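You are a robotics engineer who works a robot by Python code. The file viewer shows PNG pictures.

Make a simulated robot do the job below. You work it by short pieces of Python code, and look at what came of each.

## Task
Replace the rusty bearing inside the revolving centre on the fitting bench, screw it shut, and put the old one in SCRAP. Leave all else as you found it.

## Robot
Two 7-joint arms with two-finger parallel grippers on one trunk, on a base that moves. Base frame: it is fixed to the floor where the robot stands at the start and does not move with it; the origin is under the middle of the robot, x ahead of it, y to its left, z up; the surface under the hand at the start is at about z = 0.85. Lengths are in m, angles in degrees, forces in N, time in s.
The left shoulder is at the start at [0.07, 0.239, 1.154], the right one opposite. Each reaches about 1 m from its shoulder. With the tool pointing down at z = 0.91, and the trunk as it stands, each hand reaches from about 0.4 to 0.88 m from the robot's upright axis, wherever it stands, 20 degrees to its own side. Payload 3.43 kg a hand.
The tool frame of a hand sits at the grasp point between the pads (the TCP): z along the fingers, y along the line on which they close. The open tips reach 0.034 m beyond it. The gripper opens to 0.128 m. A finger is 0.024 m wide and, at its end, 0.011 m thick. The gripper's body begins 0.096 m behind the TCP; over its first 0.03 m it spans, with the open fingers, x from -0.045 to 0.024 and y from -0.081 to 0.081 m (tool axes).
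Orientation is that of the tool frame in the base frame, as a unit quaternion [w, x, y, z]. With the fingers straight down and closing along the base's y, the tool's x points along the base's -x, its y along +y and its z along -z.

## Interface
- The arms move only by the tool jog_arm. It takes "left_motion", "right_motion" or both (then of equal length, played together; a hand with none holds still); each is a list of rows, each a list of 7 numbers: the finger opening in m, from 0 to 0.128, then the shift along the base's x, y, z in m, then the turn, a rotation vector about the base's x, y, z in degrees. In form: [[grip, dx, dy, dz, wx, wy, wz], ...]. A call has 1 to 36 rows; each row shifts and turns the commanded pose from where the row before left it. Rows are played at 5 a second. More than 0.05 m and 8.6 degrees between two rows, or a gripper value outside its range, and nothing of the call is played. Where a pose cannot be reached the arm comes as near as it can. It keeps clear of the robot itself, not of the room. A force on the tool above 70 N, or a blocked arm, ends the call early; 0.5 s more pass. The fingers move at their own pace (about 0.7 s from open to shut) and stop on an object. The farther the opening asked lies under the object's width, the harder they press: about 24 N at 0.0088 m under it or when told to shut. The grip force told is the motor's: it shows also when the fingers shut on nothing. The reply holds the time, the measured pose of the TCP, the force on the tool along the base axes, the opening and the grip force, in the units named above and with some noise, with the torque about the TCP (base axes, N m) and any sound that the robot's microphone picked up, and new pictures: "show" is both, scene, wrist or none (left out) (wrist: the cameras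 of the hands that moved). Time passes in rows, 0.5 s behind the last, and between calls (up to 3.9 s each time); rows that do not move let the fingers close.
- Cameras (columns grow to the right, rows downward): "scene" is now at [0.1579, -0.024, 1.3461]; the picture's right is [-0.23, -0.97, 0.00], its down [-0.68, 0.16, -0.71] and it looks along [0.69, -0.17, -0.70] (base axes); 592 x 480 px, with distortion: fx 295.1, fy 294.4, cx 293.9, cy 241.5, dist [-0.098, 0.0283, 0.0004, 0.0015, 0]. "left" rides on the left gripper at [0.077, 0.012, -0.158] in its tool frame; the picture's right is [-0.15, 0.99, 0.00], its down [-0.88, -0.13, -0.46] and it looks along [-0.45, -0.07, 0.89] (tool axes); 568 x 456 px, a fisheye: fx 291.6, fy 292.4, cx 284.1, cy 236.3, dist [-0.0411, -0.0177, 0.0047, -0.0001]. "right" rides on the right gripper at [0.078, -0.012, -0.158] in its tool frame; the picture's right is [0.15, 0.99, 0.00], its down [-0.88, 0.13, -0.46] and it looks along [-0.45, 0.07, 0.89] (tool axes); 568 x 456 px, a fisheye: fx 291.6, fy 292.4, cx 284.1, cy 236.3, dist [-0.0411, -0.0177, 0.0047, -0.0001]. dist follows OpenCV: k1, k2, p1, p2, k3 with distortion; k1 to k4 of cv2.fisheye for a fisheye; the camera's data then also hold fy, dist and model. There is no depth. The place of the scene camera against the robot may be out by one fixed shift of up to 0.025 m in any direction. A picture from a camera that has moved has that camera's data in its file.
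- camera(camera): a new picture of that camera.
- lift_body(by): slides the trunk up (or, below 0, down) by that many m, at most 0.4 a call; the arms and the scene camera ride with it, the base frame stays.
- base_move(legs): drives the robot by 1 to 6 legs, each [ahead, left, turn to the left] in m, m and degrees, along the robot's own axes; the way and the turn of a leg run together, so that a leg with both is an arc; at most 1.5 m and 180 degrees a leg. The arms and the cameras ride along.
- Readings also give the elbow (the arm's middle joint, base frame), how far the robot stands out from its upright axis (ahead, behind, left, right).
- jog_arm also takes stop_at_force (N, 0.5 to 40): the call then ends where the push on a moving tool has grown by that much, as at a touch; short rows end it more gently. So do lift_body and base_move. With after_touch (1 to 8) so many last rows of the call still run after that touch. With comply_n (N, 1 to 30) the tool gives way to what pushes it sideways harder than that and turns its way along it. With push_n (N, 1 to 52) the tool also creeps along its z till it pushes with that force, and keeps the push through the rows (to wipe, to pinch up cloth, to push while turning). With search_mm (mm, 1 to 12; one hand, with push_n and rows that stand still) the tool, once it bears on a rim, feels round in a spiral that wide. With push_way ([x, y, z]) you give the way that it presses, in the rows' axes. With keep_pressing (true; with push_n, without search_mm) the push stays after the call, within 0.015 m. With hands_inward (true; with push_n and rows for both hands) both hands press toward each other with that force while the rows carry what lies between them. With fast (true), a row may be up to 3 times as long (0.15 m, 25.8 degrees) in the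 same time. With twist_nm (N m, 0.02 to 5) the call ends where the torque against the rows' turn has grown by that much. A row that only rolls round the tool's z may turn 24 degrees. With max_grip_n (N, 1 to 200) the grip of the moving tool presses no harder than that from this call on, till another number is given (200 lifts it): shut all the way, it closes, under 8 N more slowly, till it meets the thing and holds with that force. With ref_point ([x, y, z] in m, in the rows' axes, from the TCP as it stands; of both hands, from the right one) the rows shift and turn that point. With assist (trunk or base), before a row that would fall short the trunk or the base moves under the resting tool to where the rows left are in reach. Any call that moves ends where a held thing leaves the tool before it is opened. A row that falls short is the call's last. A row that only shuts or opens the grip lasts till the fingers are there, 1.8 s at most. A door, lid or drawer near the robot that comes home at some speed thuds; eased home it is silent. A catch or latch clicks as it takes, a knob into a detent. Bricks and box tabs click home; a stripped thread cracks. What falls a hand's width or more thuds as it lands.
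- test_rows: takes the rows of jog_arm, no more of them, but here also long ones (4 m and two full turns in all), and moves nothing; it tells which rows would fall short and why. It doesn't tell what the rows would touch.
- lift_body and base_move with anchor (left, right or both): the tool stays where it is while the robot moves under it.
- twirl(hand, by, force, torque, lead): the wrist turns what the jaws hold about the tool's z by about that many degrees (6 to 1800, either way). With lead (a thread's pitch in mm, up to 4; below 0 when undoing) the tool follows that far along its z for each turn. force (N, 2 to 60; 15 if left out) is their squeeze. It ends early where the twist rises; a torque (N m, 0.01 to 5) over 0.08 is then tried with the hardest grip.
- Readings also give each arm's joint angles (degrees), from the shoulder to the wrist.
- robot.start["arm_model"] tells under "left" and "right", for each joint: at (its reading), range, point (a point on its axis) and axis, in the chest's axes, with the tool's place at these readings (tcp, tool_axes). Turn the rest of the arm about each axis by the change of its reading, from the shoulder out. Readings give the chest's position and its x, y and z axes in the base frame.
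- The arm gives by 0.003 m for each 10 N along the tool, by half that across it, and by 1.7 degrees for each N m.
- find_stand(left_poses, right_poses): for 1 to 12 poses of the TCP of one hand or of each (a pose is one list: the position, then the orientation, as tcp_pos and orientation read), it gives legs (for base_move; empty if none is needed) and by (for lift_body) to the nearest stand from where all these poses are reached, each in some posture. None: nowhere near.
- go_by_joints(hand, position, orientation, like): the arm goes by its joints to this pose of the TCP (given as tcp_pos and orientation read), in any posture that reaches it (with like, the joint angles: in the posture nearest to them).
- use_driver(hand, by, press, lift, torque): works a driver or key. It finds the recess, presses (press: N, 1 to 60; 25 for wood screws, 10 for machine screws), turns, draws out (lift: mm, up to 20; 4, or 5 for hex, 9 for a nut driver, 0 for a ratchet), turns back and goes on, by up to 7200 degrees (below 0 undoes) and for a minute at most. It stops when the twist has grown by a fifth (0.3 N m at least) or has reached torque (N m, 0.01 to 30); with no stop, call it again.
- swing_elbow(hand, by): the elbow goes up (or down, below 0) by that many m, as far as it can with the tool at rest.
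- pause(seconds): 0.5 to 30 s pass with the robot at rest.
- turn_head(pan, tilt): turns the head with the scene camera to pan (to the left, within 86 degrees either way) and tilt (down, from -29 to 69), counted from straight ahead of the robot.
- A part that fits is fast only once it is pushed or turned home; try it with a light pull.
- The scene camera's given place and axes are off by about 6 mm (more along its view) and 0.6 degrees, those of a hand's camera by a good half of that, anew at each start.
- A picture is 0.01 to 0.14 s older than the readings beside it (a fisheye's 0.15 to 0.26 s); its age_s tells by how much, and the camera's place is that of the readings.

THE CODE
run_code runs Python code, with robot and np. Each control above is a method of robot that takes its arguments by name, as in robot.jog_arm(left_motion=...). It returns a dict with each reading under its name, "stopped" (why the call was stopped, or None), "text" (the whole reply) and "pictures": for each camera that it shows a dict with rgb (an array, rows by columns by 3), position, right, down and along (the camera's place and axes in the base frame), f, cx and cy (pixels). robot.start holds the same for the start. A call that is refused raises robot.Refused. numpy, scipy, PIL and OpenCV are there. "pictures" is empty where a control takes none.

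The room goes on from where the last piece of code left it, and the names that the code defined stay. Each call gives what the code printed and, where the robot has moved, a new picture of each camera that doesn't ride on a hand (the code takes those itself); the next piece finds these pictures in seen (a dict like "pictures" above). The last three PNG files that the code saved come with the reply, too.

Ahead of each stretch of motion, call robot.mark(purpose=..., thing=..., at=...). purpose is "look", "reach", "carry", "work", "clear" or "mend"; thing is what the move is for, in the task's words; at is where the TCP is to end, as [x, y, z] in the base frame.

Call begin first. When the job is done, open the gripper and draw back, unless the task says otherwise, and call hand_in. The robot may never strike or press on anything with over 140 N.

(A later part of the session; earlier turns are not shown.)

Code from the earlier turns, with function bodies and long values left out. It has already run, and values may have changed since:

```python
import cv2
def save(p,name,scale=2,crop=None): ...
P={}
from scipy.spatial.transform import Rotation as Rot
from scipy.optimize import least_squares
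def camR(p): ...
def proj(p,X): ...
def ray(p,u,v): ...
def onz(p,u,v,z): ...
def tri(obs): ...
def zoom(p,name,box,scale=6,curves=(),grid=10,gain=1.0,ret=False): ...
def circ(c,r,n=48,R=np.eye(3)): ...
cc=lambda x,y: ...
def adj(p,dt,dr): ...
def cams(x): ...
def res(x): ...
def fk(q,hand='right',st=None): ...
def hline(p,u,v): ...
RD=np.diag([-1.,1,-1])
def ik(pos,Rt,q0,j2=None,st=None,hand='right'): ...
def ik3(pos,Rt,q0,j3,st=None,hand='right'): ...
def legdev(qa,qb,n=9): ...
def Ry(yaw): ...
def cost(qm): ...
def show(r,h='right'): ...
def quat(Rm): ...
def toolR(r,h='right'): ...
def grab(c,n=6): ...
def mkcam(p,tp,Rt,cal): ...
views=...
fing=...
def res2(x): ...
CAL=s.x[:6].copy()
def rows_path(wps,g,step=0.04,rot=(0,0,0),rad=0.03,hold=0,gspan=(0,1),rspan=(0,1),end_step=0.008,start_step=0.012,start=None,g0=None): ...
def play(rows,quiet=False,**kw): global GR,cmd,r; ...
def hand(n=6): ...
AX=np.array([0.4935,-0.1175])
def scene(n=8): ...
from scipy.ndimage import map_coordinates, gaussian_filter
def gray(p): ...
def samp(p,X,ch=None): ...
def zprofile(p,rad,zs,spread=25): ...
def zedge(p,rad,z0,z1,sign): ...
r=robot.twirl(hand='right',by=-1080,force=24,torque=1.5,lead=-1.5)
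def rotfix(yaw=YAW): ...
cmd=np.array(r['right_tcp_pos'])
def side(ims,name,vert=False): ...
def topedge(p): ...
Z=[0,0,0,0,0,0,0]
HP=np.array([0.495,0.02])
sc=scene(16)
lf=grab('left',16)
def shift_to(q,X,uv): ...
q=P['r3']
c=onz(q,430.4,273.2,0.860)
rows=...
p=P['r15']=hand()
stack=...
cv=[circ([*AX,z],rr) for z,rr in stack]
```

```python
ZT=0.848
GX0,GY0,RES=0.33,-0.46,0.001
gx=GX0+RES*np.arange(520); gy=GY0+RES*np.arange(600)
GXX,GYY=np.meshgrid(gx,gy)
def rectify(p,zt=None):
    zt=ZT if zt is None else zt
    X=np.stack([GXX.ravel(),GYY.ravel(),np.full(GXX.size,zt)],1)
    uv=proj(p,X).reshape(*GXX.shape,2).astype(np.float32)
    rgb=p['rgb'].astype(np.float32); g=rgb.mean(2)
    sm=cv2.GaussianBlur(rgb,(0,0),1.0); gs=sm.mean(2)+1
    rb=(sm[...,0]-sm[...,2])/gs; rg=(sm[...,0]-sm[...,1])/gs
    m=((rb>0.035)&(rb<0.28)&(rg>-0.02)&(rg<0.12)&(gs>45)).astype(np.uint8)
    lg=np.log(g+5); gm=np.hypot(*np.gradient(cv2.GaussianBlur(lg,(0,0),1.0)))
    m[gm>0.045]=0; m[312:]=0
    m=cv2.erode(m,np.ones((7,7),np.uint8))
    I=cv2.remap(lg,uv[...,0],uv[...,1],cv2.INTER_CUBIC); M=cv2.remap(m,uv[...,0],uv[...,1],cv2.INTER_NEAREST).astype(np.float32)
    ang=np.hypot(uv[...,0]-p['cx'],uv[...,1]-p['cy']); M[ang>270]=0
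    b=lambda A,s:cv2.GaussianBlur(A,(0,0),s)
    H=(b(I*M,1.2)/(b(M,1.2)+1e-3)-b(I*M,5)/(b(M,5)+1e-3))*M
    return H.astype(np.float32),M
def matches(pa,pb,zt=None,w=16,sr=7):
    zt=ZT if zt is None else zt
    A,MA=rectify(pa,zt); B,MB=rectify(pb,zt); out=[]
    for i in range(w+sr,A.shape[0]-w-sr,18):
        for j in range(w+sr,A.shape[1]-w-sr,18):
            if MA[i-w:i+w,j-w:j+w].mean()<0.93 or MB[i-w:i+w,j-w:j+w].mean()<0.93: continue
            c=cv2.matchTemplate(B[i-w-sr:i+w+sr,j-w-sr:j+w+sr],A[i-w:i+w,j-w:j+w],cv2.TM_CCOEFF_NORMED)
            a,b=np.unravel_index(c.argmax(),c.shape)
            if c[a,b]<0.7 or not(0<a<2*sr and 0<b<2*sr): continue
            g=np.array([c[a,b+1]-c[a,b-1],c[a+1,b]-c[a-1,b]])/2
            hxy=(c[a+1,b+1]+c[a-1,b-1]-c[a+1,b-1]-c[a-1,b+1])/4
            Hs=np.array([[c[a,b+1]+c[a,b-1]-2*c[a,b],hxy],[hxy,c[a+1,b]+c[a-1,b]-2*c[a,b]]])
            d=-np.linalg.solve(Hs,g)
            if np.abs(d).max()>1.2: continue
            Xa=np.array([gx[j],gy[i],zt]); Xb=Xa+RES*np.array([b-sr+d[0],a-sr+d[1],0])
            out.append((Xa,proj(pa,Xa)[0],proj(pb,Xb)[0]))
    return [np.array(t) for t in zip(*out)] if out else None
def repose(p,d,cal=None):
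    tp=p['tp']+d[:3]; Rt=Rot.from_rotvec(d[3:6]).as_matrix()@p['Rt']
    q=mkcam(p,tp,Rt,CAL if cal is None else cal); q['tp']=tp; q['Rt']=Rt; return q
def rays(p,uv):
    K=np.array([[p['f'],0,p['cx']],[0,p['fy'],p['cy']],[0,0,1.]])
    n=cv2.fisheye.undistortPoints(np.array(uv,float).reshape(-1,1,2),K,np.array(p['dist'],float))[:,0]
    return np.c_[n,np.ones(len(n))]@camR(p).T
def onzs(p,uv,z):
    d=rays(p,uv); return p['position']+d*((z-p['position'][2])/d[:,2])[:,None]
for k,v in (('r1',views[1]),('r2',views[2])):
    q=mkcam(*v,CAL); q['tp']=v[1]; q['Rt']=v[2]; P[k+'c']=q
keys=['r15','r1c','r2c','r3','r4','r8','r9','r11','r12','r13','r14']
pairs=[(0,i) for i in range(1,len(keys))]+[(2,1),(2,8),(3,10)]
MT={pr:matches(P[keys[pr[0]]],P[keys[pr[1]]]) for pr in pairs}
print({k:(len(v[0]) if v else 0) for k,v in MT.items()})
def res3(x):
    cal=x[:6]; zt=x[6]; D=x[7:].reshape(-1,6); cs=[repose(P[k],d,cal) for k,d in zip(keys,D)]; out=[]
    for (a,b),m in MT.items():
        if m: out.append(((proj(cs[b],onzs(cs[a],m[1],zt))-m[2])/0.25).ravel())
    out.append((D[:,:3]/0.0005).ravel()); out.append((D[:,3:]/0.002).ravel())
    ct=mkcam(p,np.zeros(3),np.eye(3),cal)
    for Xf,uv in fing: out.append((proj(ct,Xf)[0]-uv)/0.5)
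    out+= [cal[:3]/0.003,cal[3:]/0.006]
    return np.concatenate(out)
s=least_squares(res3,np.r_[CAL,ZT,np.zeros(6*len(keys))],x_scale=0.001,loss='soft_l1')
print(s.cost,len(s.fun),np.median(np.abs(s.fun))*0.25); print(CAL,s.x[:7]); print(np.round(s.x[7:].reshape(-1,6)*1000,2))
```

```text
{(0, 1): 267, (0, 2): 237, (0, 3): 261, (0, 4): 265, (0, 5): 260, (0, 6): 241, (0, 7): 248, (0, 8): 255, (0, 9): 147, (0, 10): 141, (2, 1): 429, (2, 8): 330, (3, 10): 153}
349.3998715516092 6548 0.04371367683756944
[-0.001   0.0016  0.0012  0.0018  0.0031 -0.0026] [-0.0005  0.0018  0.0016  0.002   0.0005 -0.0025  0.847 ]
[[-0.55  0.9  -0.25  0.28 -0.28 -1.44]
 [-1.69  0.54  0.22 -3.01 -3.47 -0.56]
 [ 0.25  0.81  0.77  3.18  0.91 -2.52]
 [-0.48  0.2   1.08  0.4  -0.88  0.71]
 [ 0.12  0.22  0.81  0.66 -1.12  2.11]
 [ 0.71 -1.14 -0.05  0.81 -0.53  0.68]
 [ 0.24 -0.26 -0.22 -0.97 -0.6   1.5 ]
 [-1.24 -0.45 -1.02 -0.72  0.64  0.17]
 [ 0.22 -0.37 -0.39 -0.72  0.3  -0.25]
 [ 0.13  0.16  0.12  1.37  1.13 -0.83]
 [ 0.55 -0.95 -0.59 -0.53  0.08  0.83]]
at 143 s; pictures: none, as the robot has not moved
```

```python
CAL=s.x[:6].copy(); ZT=float(s.x[6])
Q={k:repose(P[k],d) for k,d in zip(keys,s.x[7:].reshape(-1,6))}
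REFS=['r15','r2c']
def locate(p,verbose=True):
    p=repose(p,np.zeros(6))
    ms=[m for m in (matches(Q[k],p) for k in REFS) if m]
    X=np.concatenate([m[0] for m in ms]); uv=np.concatenate([m[2] for m in ms])
    f=lambda d: np.r_[((proj(repose(p,d),X)-uv)/0.15).ravel(),d[:3]/0.001,d[3:]/0.003]
    s=least_squares(f,np.zeros(6),x_scale=0.001,loss='soft_l1'); q=repose(p,s.x)
    if verbose: print('   seen tcp',q['tp'],'yaw,ry,rx',np.round(Rot.from_matrix(q['Rt']@RD.T).as_euler('zyx',degrees=True),2),'n',len(X),'res',round(np.median(np.abs(s.fun))*0.15,3))
    return q
def chan(p,kind):
    c=p['rgb'].astype(float); g=c.mean(2)
    return {'gray':g,'red':c[...,0]-(c[...,1]+c[...,2])/2,'blue':c[...,2]-c[...,0],'warm':c[...,0]-c[...,2]}[kind]
def ring_edges(p,c,rad,kind,sign,span=0.0015,angs=None,R=np.eye(3),minc=0.0):
    ch=chan(p,kind); out=[]
    rs=rad+np.linspace(-span,span,41)
    for a in (np.radians(angs) if angs is not None else np.linspace(0,2*np.pi,48,endpoint=False)):
        X=np.array(c)+np.outer(rs,R@[np.cos(a),np.sin(a),0]); uv=proj(p,X)
        u0,v0=int(uv[:,0].min())-6,int(uv[:,1].min())-6
        sub=ch[v0:int(uv[:,1].max())+7,u0:int(uv[:,0].max())+7]
        d=sign*np.gradient(gaussian_filter(map_coordinates(sub,[uv[:,1]-v0,uv[:,0]-u0],order=3),2,mode='nearest')); i=d.argmax()
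        if 3<i<37 and d[i]>minc: out.append(uv[i])
    return np.array(out)
def fitring(p,c,rad,kind,sign,span=0.0015,angs=None,fixr=False,it=2):
    c=np.array(c,float)
    for _ in range(it):
        uv=ring_edges(p,c,rad,kind,sign,span,angs); X=onzs(p,uv,c[2])[:,:2]
        f=lambda x:(np.linalg.norm(X-x[:2],axis=1)-(rad if fixr else x[2]))/0.00015
        s=least_squares(f,[*c[:2],rad],x_scale=0.001,loss='cauchy'); c[:2]=s.x[:2]; rad=s.x[2]
    return c,round(rad,5),len(X),round(np.median(np.abs(s.fun))*0.15,3)
for k in ('r1c','r2c'):
    for z in (1.062,1.066): print(k,fitring(Q[k],[*AX,z],0.0093,'gray',-1,0.003))
print('screwL',tri([(Q[k],*proj(Q[k],fitring(Q[k],[0.4933,-0.061,0.8549],0.004,'gray',-1,0.0025)[0])[0]) for k in ('r1c','r2c','r3','r4','r9','r12','r15')]))
for z in (0.962,0.964,0.966):
    print(fitring(Q['r15'],[*AX,z],0.0115,'red',-1),fitring(Q['r15'],[*AX,z],0.008,'red',1))
for k in ('r15','r12'): print(k,'flange',fitring(Q[k],[*AX,0.897],0.0275,'gray',-1,angs=np.arange(40,231,5)+(20 if k=='r12' else 0)))
for k in ('r15','r3','r1c','r12'): print(k,'new',fitring(Q[k],[0.7045,-0.032,ZT+0.012],0.0185,'blue',-1,0.003),fitring(Q[k],[0.7045,-0.032,ZT+0.012],0.0125,'blue',1,0.003))
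print('housing',fitring(Q['r15'],[0.496,0.02,1.013],0.0093,'gray',-1,0.004))
```

```text
r1c (array([ 0.493 , -0.1167,  1.062 ]), np.float64(0.00936), 48, np.float64(0.138))
r1c (array([ 0.4934, -0.117 ,  1.066 ]), np.float64(0.00926), 48, np.float64(0.144))
r2c (array([ 0.4942, -0.1175,  1.062 ]), np.float64(0.0092), 48, np.float64(0.149))
r2c (array([ 0.4932, -0.1168,  1.066 ]), np.float64(0.00905), 48, np.float64(0.139))
screwL (array([ 0.4941, -0.0605,  0.8529]), [array([-0. , -0.1]), array([-0. ,  0.2]), array([ 0.1, -0.1]), array([0.1, 0. ]), array([-0.2, -0.2]), array([0.1, 0.1]), array([ 0. , -0.1])])
(array([ 0.4937, -0.1173,  0.962 ]), np.float64(0.01206), 48, np.float64(0.069)) (array([ 0.4938, -0.1172,  0.962 ]), np.float64(0.00828), 48, np.float64(0.077))
(array([ 0.4932, -0.1168,  0.964 ]), np.float64(0.01195), 48, np.float64(0.063)) (array([ 0.4932, -0.1168,  0.964 ]), np.float64(0.00821), 48, np.float64(0.079))
(array([ 0.4926, -0.1163,  0.966 ]), np.float64(0.01182), 48, np.float64(0.054)) (array([ 0.4926, -0.1163,  0.966 ]), np.float64(0.00811), 48, np.float64(0.08))
r15 flange (array([ 0.4946, -0.1179,  0.897 ]), np.float64(0.02897), 39, np.float64(0.194))
r12 flange (array([ 0.4942, -0.1177,  0.897 ]), np.float64(0.0291), 38, np.float64(0.174))
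r15 new (array([ 0.7076, -0.032 ,  0.859 ]), np.float64(0.01878), 48, np.float64(0.121)) (array([ 0.7074, -0.0321,  0.859 ]), np.float64(0.01262), 48, np.float64(0.125))
r3 new (array([ 0.7075, -0.032 ,  0.859 ]), np.float64(0.01876), 48, np.float64(0.141)) (array([ 0.7074, -0.0321,  0.859 ]), np.float64(0.01257), 48, np.float64(0.097))
r1c new (array([ 0.7075, -0.0321,  0.859 ]), np.float64(0.01918), 48, np.float64(0.091)) (array([ 0.7074, -0.0322,  0.859 ]), np.float64(0.01185), 48, np.float64(0.125))
r12 new (array([ 0.7077, -0.0321,  0.859 ]), np.float64(0.01899), 47, np.float64(0.26)) (array([ 0.7075, -0.0318,  0.859 ]), np.float64(0.01209), 46, np.float64(0.133))
housing (array([0.4959, 0.0191, 1.013 ]), np.float64(0.00907), 48, np.float64(0.03))
at 143 s; pictures: none, as the robot has not moved
```

```python
AX=np.array([0.4936,-0.1171]); NEW=np.array([0.7075,-0.0321]); HP=np.array([0.4959,0.0191])
cur=Q['r15']
def look(name=None,n=6):
    global cur
    cur=locate(hand(n))
    if name: Q[name]=cur
    return cur
robot.mark(purpose="reach", thing="small red bearing", at=[*AX,0.9895])
d=np.array([*AX,0.9895])-cur['tp']; print(d)
d[:2]*=0.6
play(rows_path([cmd+d],0.038,step=0.01,start_step=0.008,end_step=0.005,hold=3))
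p=look('red0')
print(fitring(p,[*AX,0.9625],0.0118,'red',-1))
print(tri([(q,*proj(q,fitring(q,[*AX,0.9625],0.0118,'red',-1)[0])[0]) for q in (Q['r15'],p)]))
sc=scene(10)
side([zoom(p,'',(235,145,332,245),7,gain=1.2,ret=True),zoom(sc,'',(260,205,316,268),11,gain=1.3,ret=True)],'a.png')
```

```text
[-0.0004 -0.0014 -0.0225]
t 144.2 stop None | pos [0.4936, -0.1172, 0.9905] yaw,ry,rx [-45.03   0.09  -0.21] F [-0.2, 0.8, 0.6] T [0.03, 0.0, -0.01] w 0.0379 g 0.0 
   q [73.6, 65.3, -77.1, 121.5, -97.0, 91.9, -79.6] elb [0.2708, -0.3741, 1.2217]
    {'left_mean force': [0.24, 0.06, 0.3], 'right_mean force': [0.02, -0.08, 0.0], "right joints allow a turn about the tool's z of": [250.0, -90.0]}
   cmd [ 0.4932 -0.1183  0.9895]
   seen tcp [ 0.4938 -0.1168  0.9899] yaw,ry,rx [-45.1    0.12  -0.15] n 501 res 0.042
(array([ 0.4935, -0.1171,  0.9625]), np.float64(0.01201), 48, np.float64(0.058))
(array([ 0.4943, -0.1177,  0.9602]), [array([ 0., -0.]), array([-0.,  0.])])
at 144 s; pictures: scene, a.png
```

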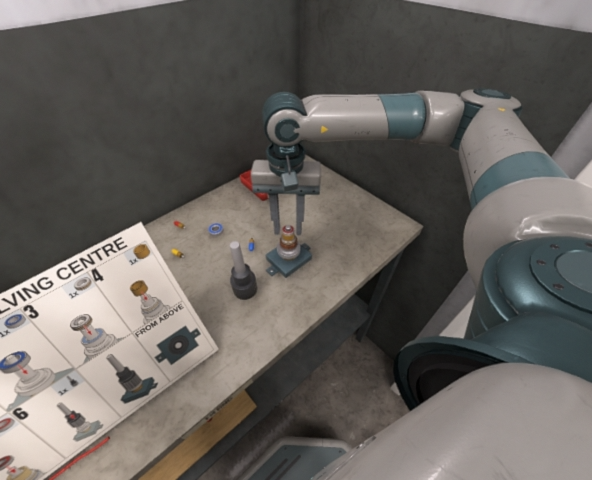

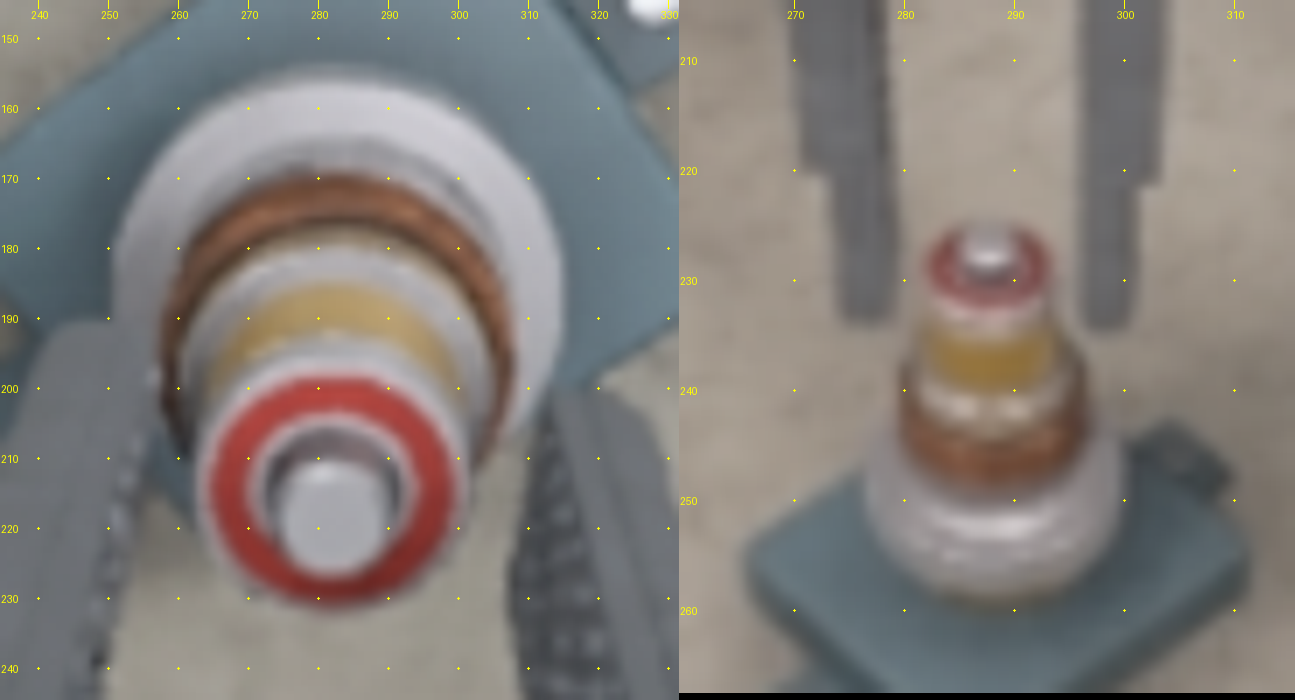

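```python
play([[0.032,0,0,0,0,0,0]]+[Z]*4)
p=look('red_seat'); print(fitring(p,[*AX,0.9625],0.0118,'red',-1))
SP={'red':np.array([0.654,-0.214]),'spacer':np.array([0.624,-0.184]),'thrust':np.array([0.592,-0.152])}
robot.mark(purpose="carry", thing="small red bearing", at=[*SP['red'],0.883])
play(rows_path([cmd+[0,0,0.034]],0.0,step=0.01,start_step=0.004,end_step=0.008,hold=2))
p2=look('red_up')
sc=scene(10)
side([zoom(q,'',(245,145,322,245),6,gain=1.2,ret=True) for q in (p,p2)]+[zoom(sc,'',(268,205,308,268),9,gain=1.3,ret=True)],'a.png')
```

```text
t 145.8 stop None | pos [0.4932, -0.117, 0.9903] yaw,ry,rx [-45.28  -0.08  -0.41] F [0.0, -0.5, 0.4] T [0.05, -0.03, -0.01] w 0.0271 g 23.9 
   q [73.6, 65.3, -77.2, 121.8, -97.4, 91.9, -79.3] elb [0.2714, -0.3739, 1.2219]
    {'left_mean force': [0.03, 0.2, 0.03], 'right_mean force': [-0.48, -0.36, 0.44], "right joints allow a turn about the tool's z of": [250.0, -90.0]}
   cmd [ 0.4932 -0.1183  0.9895]
   seen tcp [ 0.4935 -0.1166  0.9897] yaw,ry,rx [-45.13  -0.14  -0.37] n 497 res 0.04
(array([ 0.494 , -0.117 ,  0.9625]), np.float64(0.01202), 48, np.float64(0.072))
t 147.3 stop None | pos [0.4935, -0.1153, 1.0227] yaw,ry,rx [-45.28  -0.08  -0.41] F [0.7, -0.2, -0.3] T [0.02, -0.01, -0.05] w 0.0271 g 24.4 
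   q [76.5, 65.3, -75.2, 122.4, -93.9, 95.3, -78.7] elb [0.2721, -0.3734, 1.2339]
    {'left_mean force': [0.16, -0.16, 0.32], 'right_mean force': [0.11, -0.02, -0.21], "right joints allow a turn about the tool's z of": [250.0, -90.0]}
   cmd [ 0.4932 -0.1183  1.0235]
   seen tcp [ 0.4928 -0.1158  1.0217] yaw,ry,rx [-45.14  -0.2   -0.36] n 526 res 0.038
at 147 s; pictures: scene, a.png
```

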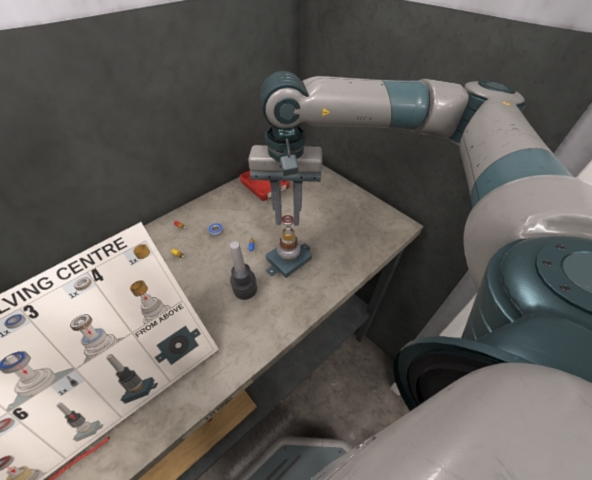

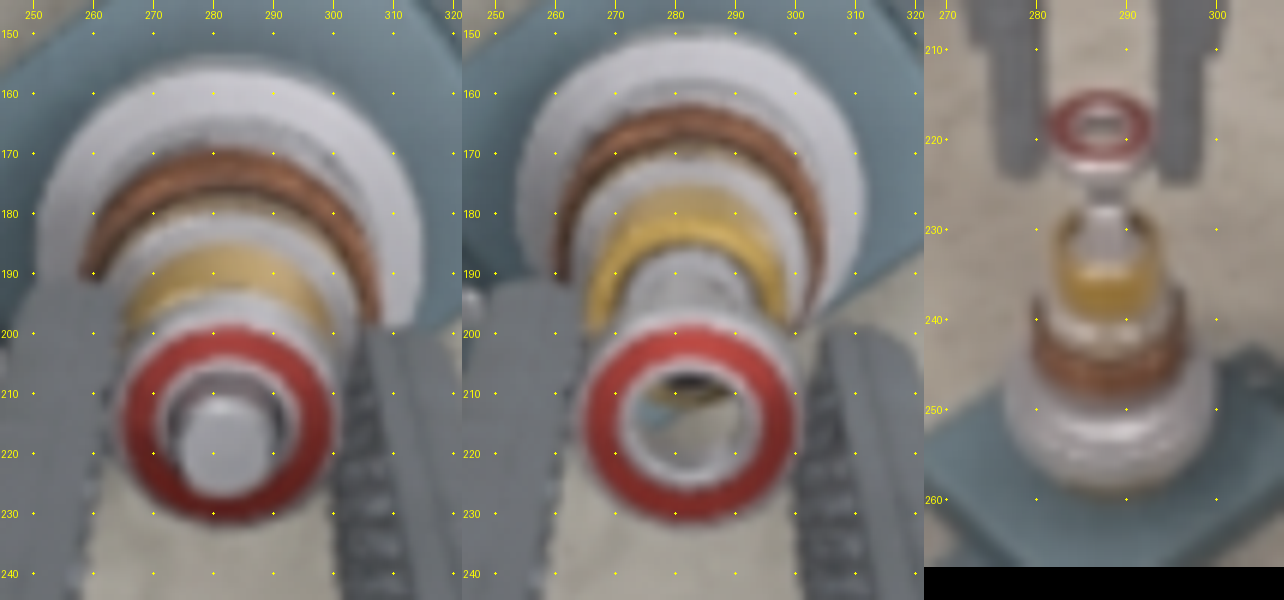

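```python
def lay(name,zdown,zpre=0.008):
    rows=rows_path([[*SP[name],cmd[2]],[*SP[name],zdown+zpre]],0.0,step=0.045,start_step=0.015,rad=0.07,end_step=0.008,hold=1)
    t=robot.test_rows(right_motion=rows)['text']; print(t)
    assert 'every row' in t
    play(rows)
    assert r['stopped'] is None
    play([[0,0,0,-0.0025,0,0,0]]*7,stop_at_force=3)
    return look(name+'_down')
p=lay('red',0.8824)
save(p,'a.png')
```

```text
every row is in reach
t 149.8 stop None | pos [0.652, -0.2105, 0.8892] yaw,ry,rx [-45.28  -0.08  -0.41] F [0.0, 0.6, 0.4] T [0.02, -0.02, 0.02] w 0.0271 g 24.3 
   q [69.4, 53.7, -78.9, 80.0, -101.4, 82.2, -109.0] elb [0.3329, -0.3225, 1.1794]
    {"right joints allow a turn about the tool's z of": [280.0, -60.0]}
   cmd [ 0.654  -0.214   0.8904]
t 151.2 stop stopped in row 5 (right hand): the force on the tool changed by as much as was asked; the commanded pose now lies on the row's line, as far along as the tool got | pos [0.6533, -0.2133, 0.8852] yaw,ry,rx [-45.18  -0.02  -0.26] F [-0.4, -0.2, -0.3] T [0.02, 0.01, 0.01] w 0.0271 g 23.9 
   q [69.0, 53.5, -78.9, 79.2, -101.5, 81.8, -109.5] elb [0.334, -0.3229, 1.1783]
    {"right joints allow a turn about the tool's z of": [280.0, -60.0], 'stopped in row 5 (right hand)': "the force on the tool changed by as much as was asked; the commanded pose now lies on the row's line, as far along as the tool got"}
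   cmd [ 0.6533 -0.2133  0.8852]
   seen tcp [ 0.6528 -0.2129  0.8843] yaw,ry,rx [-45.12  -0.13  -0.37] n 186 res 0.113
at 151 s; pictures: scene, a.png
```

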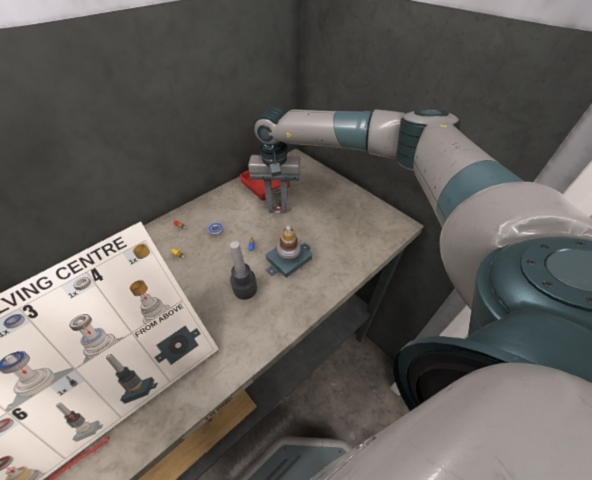

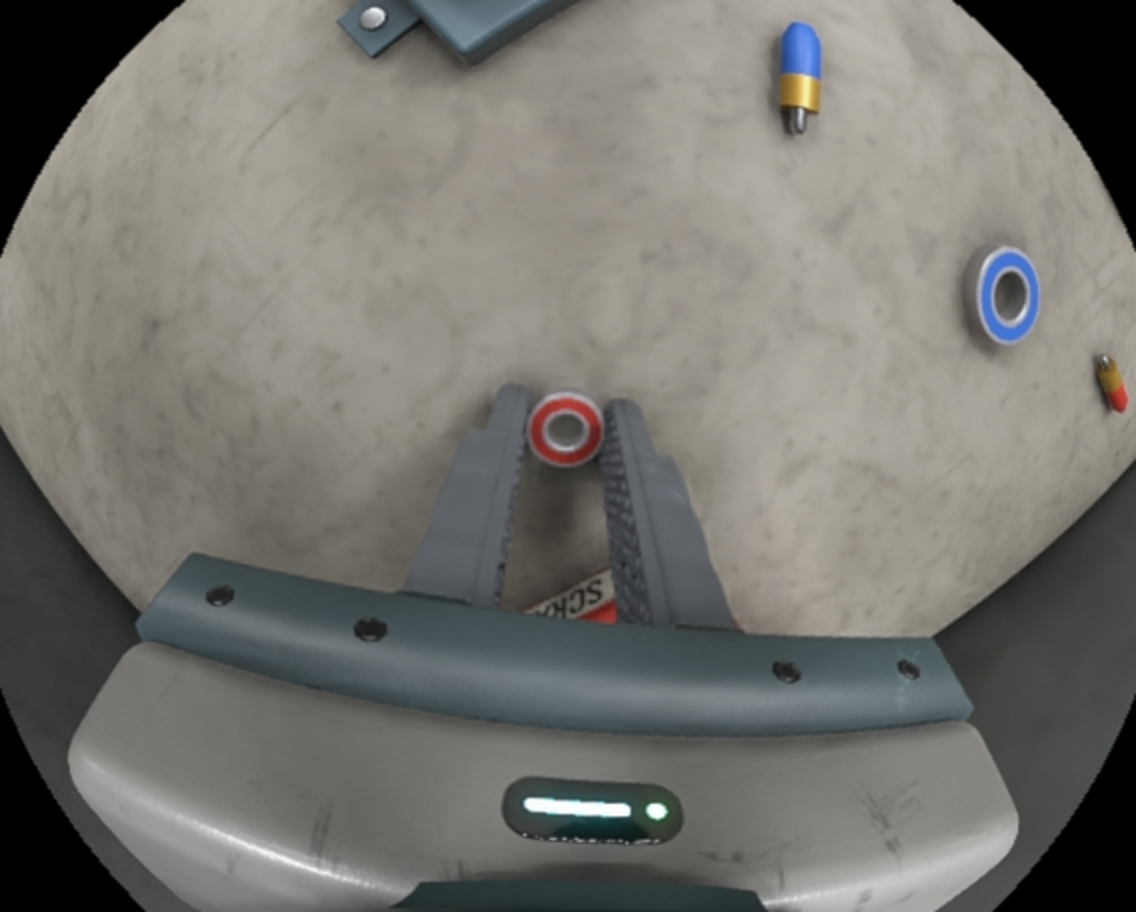

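```python
def release(name,g,dz=-0.0007):
    play([[g,0,0,dz,0,0,0]]+[[g,0,0,0,0,0,0]]*2)
    return look(name+'_free')
def to_axis(z,g,zc=1.035,bias=(0,0)):
    a=AX+np.array(bias)
    rows=rows_path([[cmd[0],cmd[1],zc],[*a,zc],[*a,z]],g,step=0.045,start_step=0.012,rot=rotfix(),rad=[0.09,0.018],end_step=0.006,hold=3)
    t=robot.test_rows(right_motion=rows)['text']; assert 'every row' in t, t
    play(rows)
robot.mark(purpose="clear", thing="small red bearing", at=[*SP['red'],0.95])
p=release('red',0.04); print(fitring(p,[*p['tp'][:2],ZT+0.008],0.0118,'red',-1,0.0025))
robot.mark(purpose="reach", thing="brass spacer", at=[*AX,0.974])
to_axis(0.974,0.04)
p=look('sp0')
sc=scene(10)
stack=[(0.900,0.029),(0.9125,0.021),(0.9245,0.021),(0.9345,0.0175),(0.9345,0.0135),(0.9545,0.0135),(0.9545,0.0105),(0.971,0.0052)]
cv=[circ([*AX,z],rr) for z,rr in stack]
side([zoom(p,'',(245,150,322,250),6,c,gain=1.2,ret=True) for c in ([],cv)]+[zoom(sc,'',(268,205,308,268),9,gain=1.3,ret=True)],'a.png')
```

```text
t 152.3 stop None | pos [0.653, -0.2131, 0.885] yaw,ry,rx [-45.18  -0.06  -0.15] F [-0.3, 1.7, 0.6] T [0.08, -0.04, 0.01] w 0.0401 g 0.1 
   q [68.9, 53.5, -78.8, 79.1, -101.4, 81.6, -109.8] elb [0.334, -0.3229, 1.1783]
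    {'left_mean force': [-0.16, -0.11, -0.06], 'right_mean force': [-0.91, 0.64, 2.41], "right joints allow a turn about the tool's z of": [280.0, -60.0]}
   cmd [ 0.6533 -0.2133  0.8845]
   seen tcp [ 0.653  -0.2126  0.8842] yaw,ry,rx [-45.06  -0.1   -0.18] n 185 res 0.1
(array([ 0.6543, -0.2135,  0.855 ]), np.float64(0.01218), 48, np.float64(0.008))
t 155.6 stop None | pos [0.4929, -0.117, 0.9748] yaw,ry,rx [-45.28  -0.02  -0.26] F [-0.6, -0.5, 1.2] T [-0.05, 0.01, -0.02] w 0.0401 g 0.1 
   q [71.8, 65.3, -77.4, 121.7, -98.7, 90.6, -79.4] elb [0.2702, -0.371, 1.2172]
    {'left_mean force': [-0.32, -0.22, 0.15], 'right_mean force': [0.23, 0.53, -0.12], "right joints allow a turn about the tool's z of": [250.0, -90.0]}
   cmd [ 0.4936 -0.1171  0.974 ]
   seen tcp [ 0.4921 -0.1162  0.9741] yaw,ry,rx [-45.14  -0.04  -0.11] n 482 res 0.045
at 156 s; pictures: scene, a.png
```

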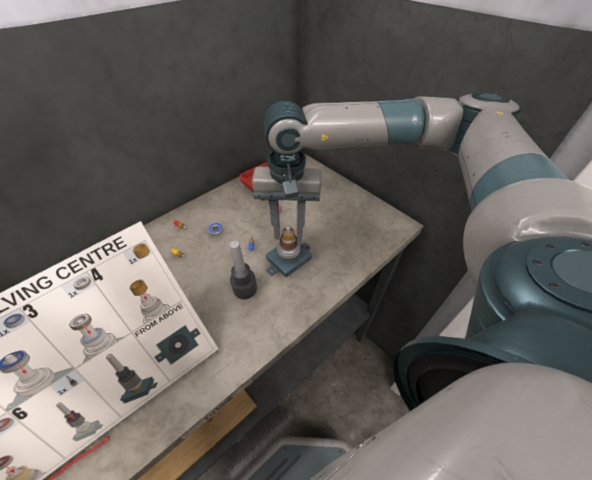

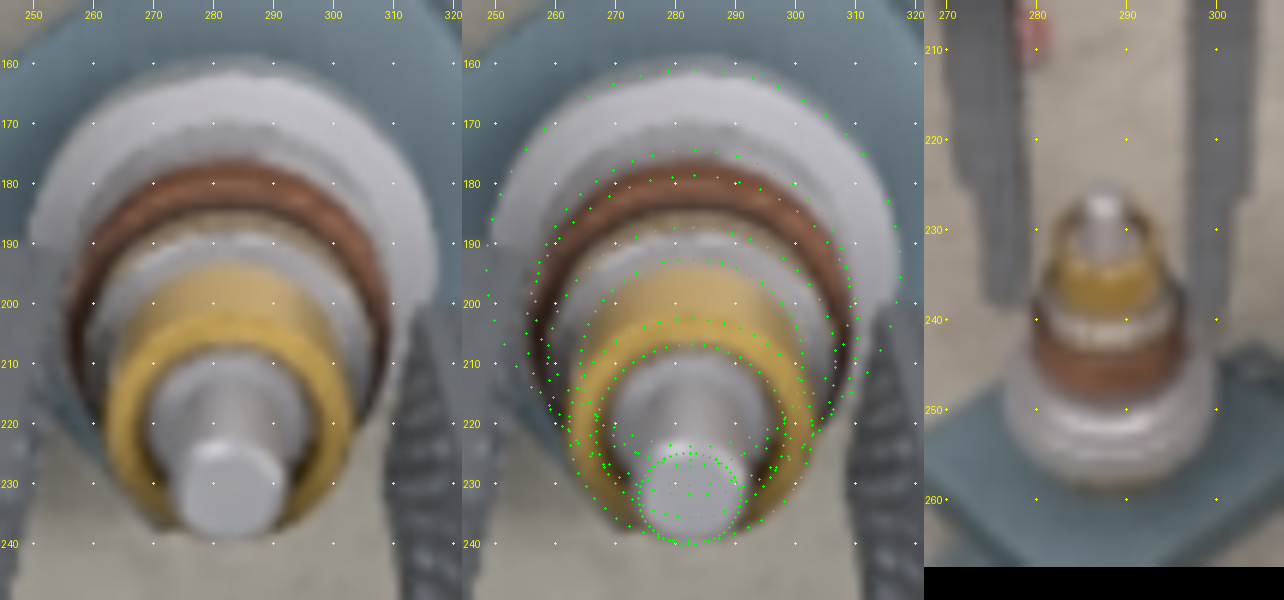

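```python
AXV=np.array([0.4942,-0.1176]); TIP=0.037
play([[0.034,0.0008,-0.0005,0.0025,0,0,0]]+[Z]*4)
p=look('spacer_seat')
robot.mark(purpose="carry", thing="brass spacer", at=[*SP['spacer'],0.887])
play(rows_path([cmd+[0,0,0.048]],0.0,step=0.012,start_step=0.004,end_step=0.008,hold=2))
p2=look('spacer_up')
sc=scene(10)
side([zoom(q,'',(245,145,322,245),6,gain=1.2,ret=True) for q in (p,p2)]+[zoom(sc,'',(268,205,308,268),9,gain=1.3,ret=True)],'a.png')
```

```text
t 156.9 stop None | pos [0.491, -0.1171, 0.9762] yaw,ry,rx [-45.13   0.21   0.09] F [-2.2, 1.9, 0.0] T [0.03, -0.01, 0.0] w 0.0268 g 24.0 
   q [72.1, 65.4, -77.2, 121.5, -98.2, 90.7, -79.7] elb [0.2686, -0.3737, 1.2148]
    {'left_mean force': [-0.14, -0.13, -0.02], 'right_mean force': [-1.16, 2.0, 0.11], "right joints allow a turn about the tool's z of": [250.0, -90.0]}
   cmd [ 0.4944 -0.1176  0.9765]
   seen tcp [ 0.4926 -0.1162  0.9768] yaw,ry,rx [-45.11   0.08   0.06] n 492 res 0.044
t 158.6 stop None | pos [0.4931, -0.1172, 1.0252] yaw,ry,rx [-45.28   0.04  -0.11] F [0.4, 0.2, 0.0] T [0.01, 0.0, 0.03] w 0.0268 g 24.0 
   q [76.2, 65.4, -74.3, 122.2, -93.3, 95.7, -79.0] elb [0.2728, -0.3703, 1.2326]
    {'left_mean force': [-0.42, -0.09, 0.16], 'right_mean force': [-0.09, -0.02, -0.49], "right joints allow a turn about the tool's z of": [250.0, -90.0]}
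   cmd [ 0.4944 -0.1176  1.0245]
   seen tcp [ 0.4933 -0.1165  1.0239] yaw,ry,rx [-45.15  -0.11  -0.05] n 525 res 0.039
at 159 s; pictures: scene, a.png
```

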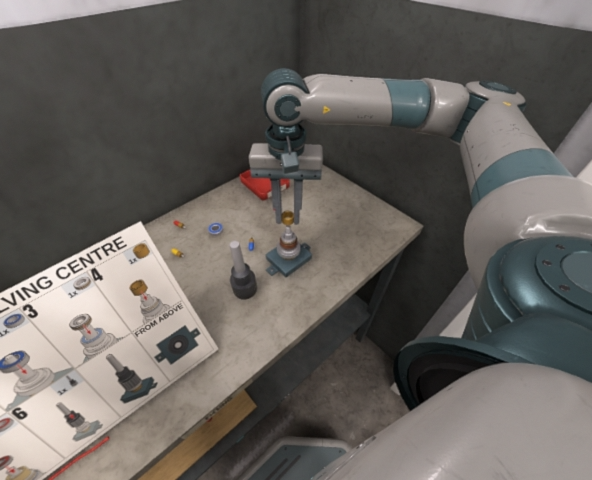

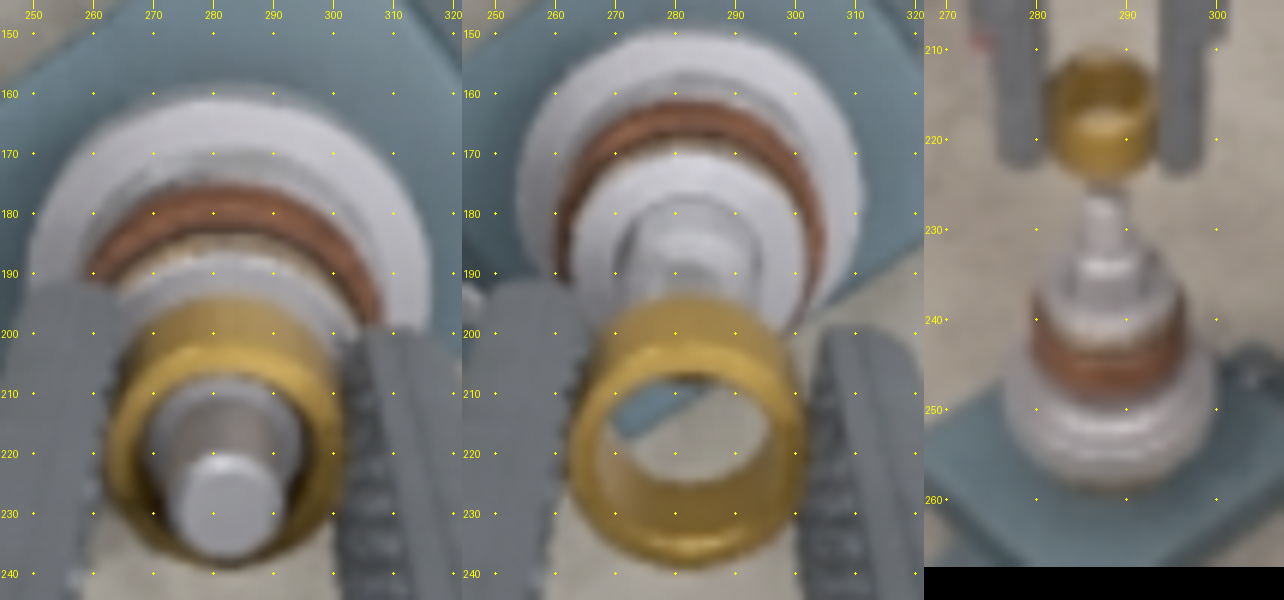

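```python
p=lay('spacer',0.8895)
save(p,'a.png')
```

```text
every row is in reach
t 160.8 stop None | pos [0.6248, -0.1838, 0.8967] yaw,ry,rx [-45.28   0.15  -0.06] F [0.2, -0.5, -0.3] T [0.0, -0.01, 0.01] w 0.0268 g 23.5 
   q [69.1, 55.9, -78.9, 88.9, -101.6, 83.4, -102.3] elb [0.3208, -0.3365, 1.182]
    {"right joints allow a turn about the tool's z of": [280.0, -70.0]}
   cmd [ 0.624  -0.184   0.8975]
t 162.7 stop stopped in row 7 (right hand): the force on the tool changed by as much as was asked; the commanded pose now lies on the row's line, as far along as the tool got | pos [0.6246, -0.1847, 0.8871] yaw,ry,rx [-45.03   0.    -0.  ] F [-0.6, 0.7, 1.2] T [0.04, -0.01, -0.01] w 0.0268 g 24.0 
   q [68.2, 55.6, -79.0, 88.2, -102.1, 82.4, -102.6] elb [0.3249, -0.3303, 1.1777]
    {"right joints allow a turn about the tool's z of": [280.0, -70.0], 'stopped in row 7 (right hand)': "the force on the tool changed by as much as was asked; the commanded pose now lies on the row's line, as far along as the tool got"}
   cmd [ 0.6246 -0.1847  0.8871]
   seen tcp [ 0.6247 -0.1838  0.8868] yaw,ry,rx [-45.13   0.    -0.06] n 192 res 0.081
at 163 s; pictures: scene, a.png
```

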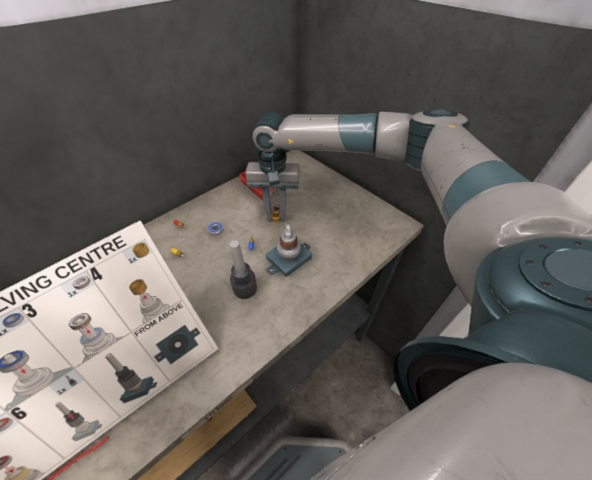

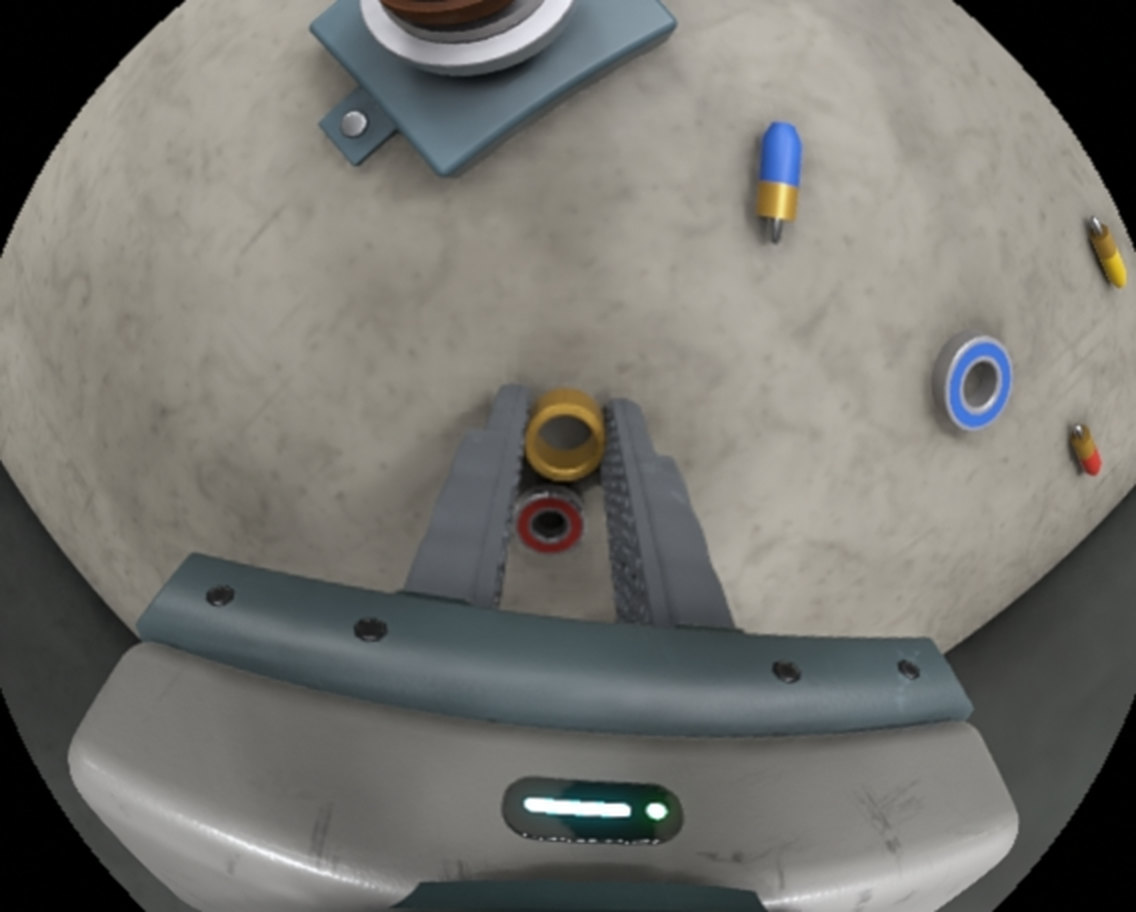

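```python
robot.mark(purpose="clear", thing="brass spacer", at=[*SP['spacer'],0.95])
p=release('spacer',0.048,0)
robot.mark(purpose="reach", thing="thrust bearing", at=[*AX,0.966])
to_axis(0.966,0.048,bias=(0.001,-0.0006))
p=look('th0')
sc=scene(10)
stack=[(0.899,0.029),(0.915,0.021),(0.927,0.021),(0.937,0.0175),(0.937,0.0105),(0.9525,0.009),(0.969,0.0052)]
cv=[circ([*AXV,z],rr) for z,rr in stack]
side([zoom(p,'',(245,150,322,250),6,c,gain=1.2,ret=True) for c in ([],cv)]+[zoom(sc,'',(268,205,308,268),9,gain=1.3,ret=True)],'a.png')
```

```text
t 163.6 stop None | pos [0.6242, -0.1844, 0.8866] yaw,ry,rx [-45.03   0.06   0.15] F [-0.8, 0.4, 0.6] T [0.01, 0.04, 0.03] w 0.0482 g 0.1 
   q [68.2, 55.6, -79.0, 88.3, -102.1, 82.4, -102.6] elb [0.3249, -0.3303, 1.1777]
    {'left_mean force': [-0.39, -0.16, 0.17], 'right_mean force': [-0.09, 0.11, 0.26], "right joints allow a turn about the tool's z of": [280.0, -70.0]}
   cmd [ 0.6246 -0.1847  0.8871]
   seen tcp [ 0.6243 -0.1834  0.8863] yaw,ry,rx [-45.14   0.05   0.01] n 179 res 0.082
t 166.7 stop None | pos [0.4914, -0.1155, 0.9653] yaw,ry,rx [-45.18   0.04  -0.11] F [0.2, -0.3, 0.2] T [-0.01, 0.03, 0.01] w 0.0482 g 0.1 
   q [70.9, 65.0, -77.5, 121.3, -99.7, 90.0, -79.4] elb [0.2718, -0.3694, 1.2094]
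    {'left_mean force': [-0.1, 0.19, -0.03], 'right_mean force': [-0.05, -0.11, -0.34], "right joints allow a turn about the tool's z of": [250.0, -90.0]}
   cmd [ 0.4946 -0.1177  0.966 ]
   seen tcp [ 0.4935 -0.1156  0.9642] yaw,ry,rx [-45.16  -0.08  -0.16] n 466 res 0.049
at 167 s; pictures: scene, a.png
```

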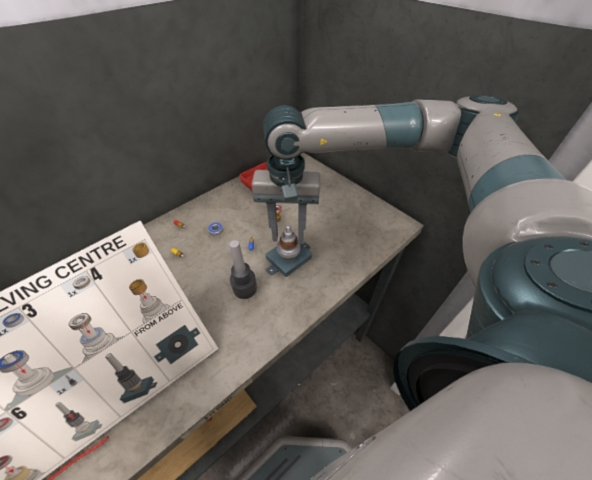

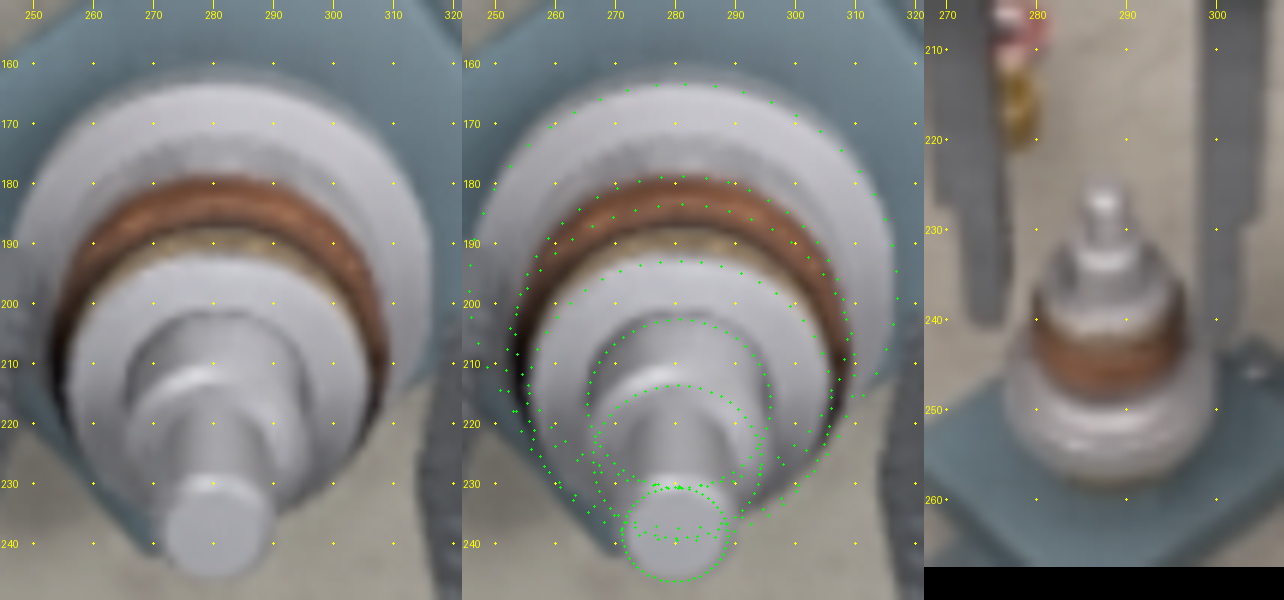

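```python
play([[0.045,0,-0.0008,0.0018,0,0,0],[0.04,0,0,0,0,0,0]]+[Z]*4)
p=look('thrust_seat')
if 0.032<r['right_width']<0.038:
    robot.mark(purpose="carry", thing="thrust bearing", at=[*SP['thrust'],0.886])
    play(rows_path([cmd+[0,0,0.06]],0.0,step=0.012,start_step=0.004,end_step=0.008,hold=2))
p2=look('thrust_up')
sc=scene(10)
side([zoom(q,'',(245,145,322,250),6,gain=1.2,ret=True) for q in (p,p2)]+[zoom(sc,'',(268,205,308,268),9,gain=1.3,ret=True)],'a.png')
```

```text
t 168.3 stop None | pos [0.4917, -0.1167, 0.9667] yaw,ry,rx [-45.18   0.15  -0.06] F [-1.9, -0.5, -0.7] T [-0.02, 0.07, -0.01] w 0.0339 g 24.4 
   q [71.1, 65.1, -77.4, 121.1, -99.2, 90.2, -79.7] elb [0.2706, -0.3736, 1.2099]
    {'left_mean force': [-0.03, -0.18, -0.04], 'right_mean force': [-1.43, -0.13, 0.23], "right joints allow a turn about the tool's z of": [250.0, -90.0]}
   cmd [ 0.4946 -0.1185  0.9678]
   seen tcp [ 0.4934 -0.1164  0.9663] yaw,ry,rx [-45.14   0.14  -0.07] n 467 res 0.046
t 170.2 stop None | pos [0.4934, -0.1166, 1.0264] yaw,ry,rx [-45.18   0.    -0.  ] F [0.2, -0.4, -0.8] T [0.01, 0.0, -0.01] w 0.0339 g 24.5 
   q [76.4, 65.3, -73.7, 122.1, -92.9, 96.3, -79.0] elb [0.2731, -0.3724, 1.2328]
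    {'left_mean force': [-0.09, 0.19, 0.16], 'right_mean force': [-0.67, 0.42, -0.19], "right joints allow a turn about the tool's z of": [250.0, -90.0]}
   cmd [ 0.4946 -0.1185  1.0278]
   seen tcp [ 0.4937 -0.1166  1.0268] yaw,ry,rx [-45.15  -0.06  -0.08] n 520 res 0.037
at 170 s; pictures: scene, a.png
```

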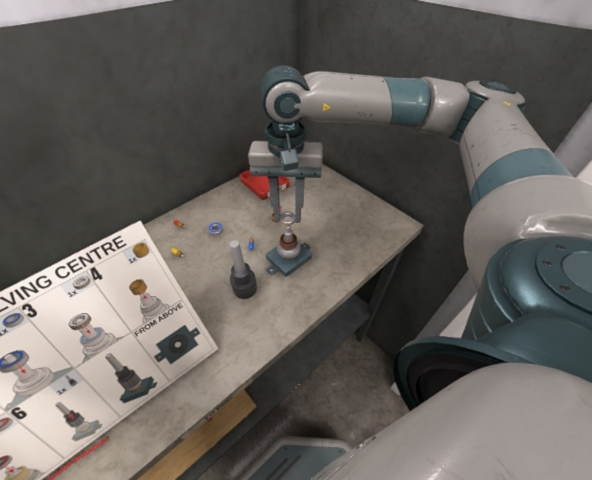

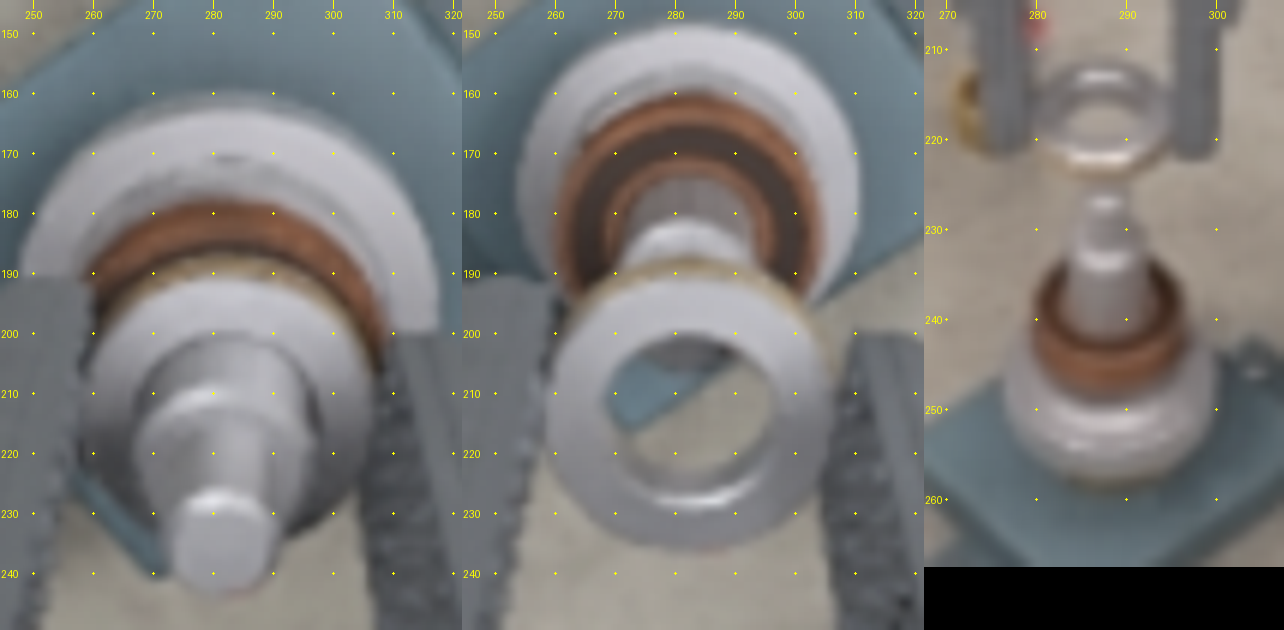

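```python
p=lay('thrust',0.886,0.006)
save(p,'a.png')
```

```text
every row is in reach
t 172.5 stop None | pos [0.5887, -0.1503, 0.8916] yaw,ry,rx [-45.03  -0.17  -0.19] F [-0.7, 0.0, 0.1] T [-0.02, 0.0, -0.01] w 0.0339 g 24.6 
   q [66.9, 57.5, -78.7, 98.6, -104.0, 83.5, -94.2] elb [0.309, -0.3443, 1.175]
    {"right joints allow a turn about the tool's z of": [270.0, -70.0]}
   cmd [ 0.592 -0.152  0.892]
t 173.6 stop stopped in row 3 (right hand): the force on the tool changed by as much as was asked; the commanded pose now lies on the row's line, as far along as the tool got | pos [0.5909, -0.1507, 0.8884] yaw,ry,rx [-45.03  -0.17  -0.19] F [-0.4, -0.1, -0.2] T [-0.02, 0.0, 0.01] w 0.0339 g 23.8 
   q [66.7, 57.2, -78.7, 98.2, -104.1, 83.3, -94.3] elb [0.3132, -0.3409, 1.1722]
    {"right joints allow a turn about the tool's z of": [270.0, -70.0], 'stopped in row 3 (right hand)': "the force on the tool changed by as much as was asked; the commanded pose now lies on the row's line, as far along as the tool got"}
   cmd [ 0.5909 -0.1507  0.8884]
   seen tcp [ 0.5898 -0.1503  0.8881] yaw,ry,rx [-45.14  -0.17  -0.31] n 244 res 0.068
at 174 s; pictures: scene, a.png
```

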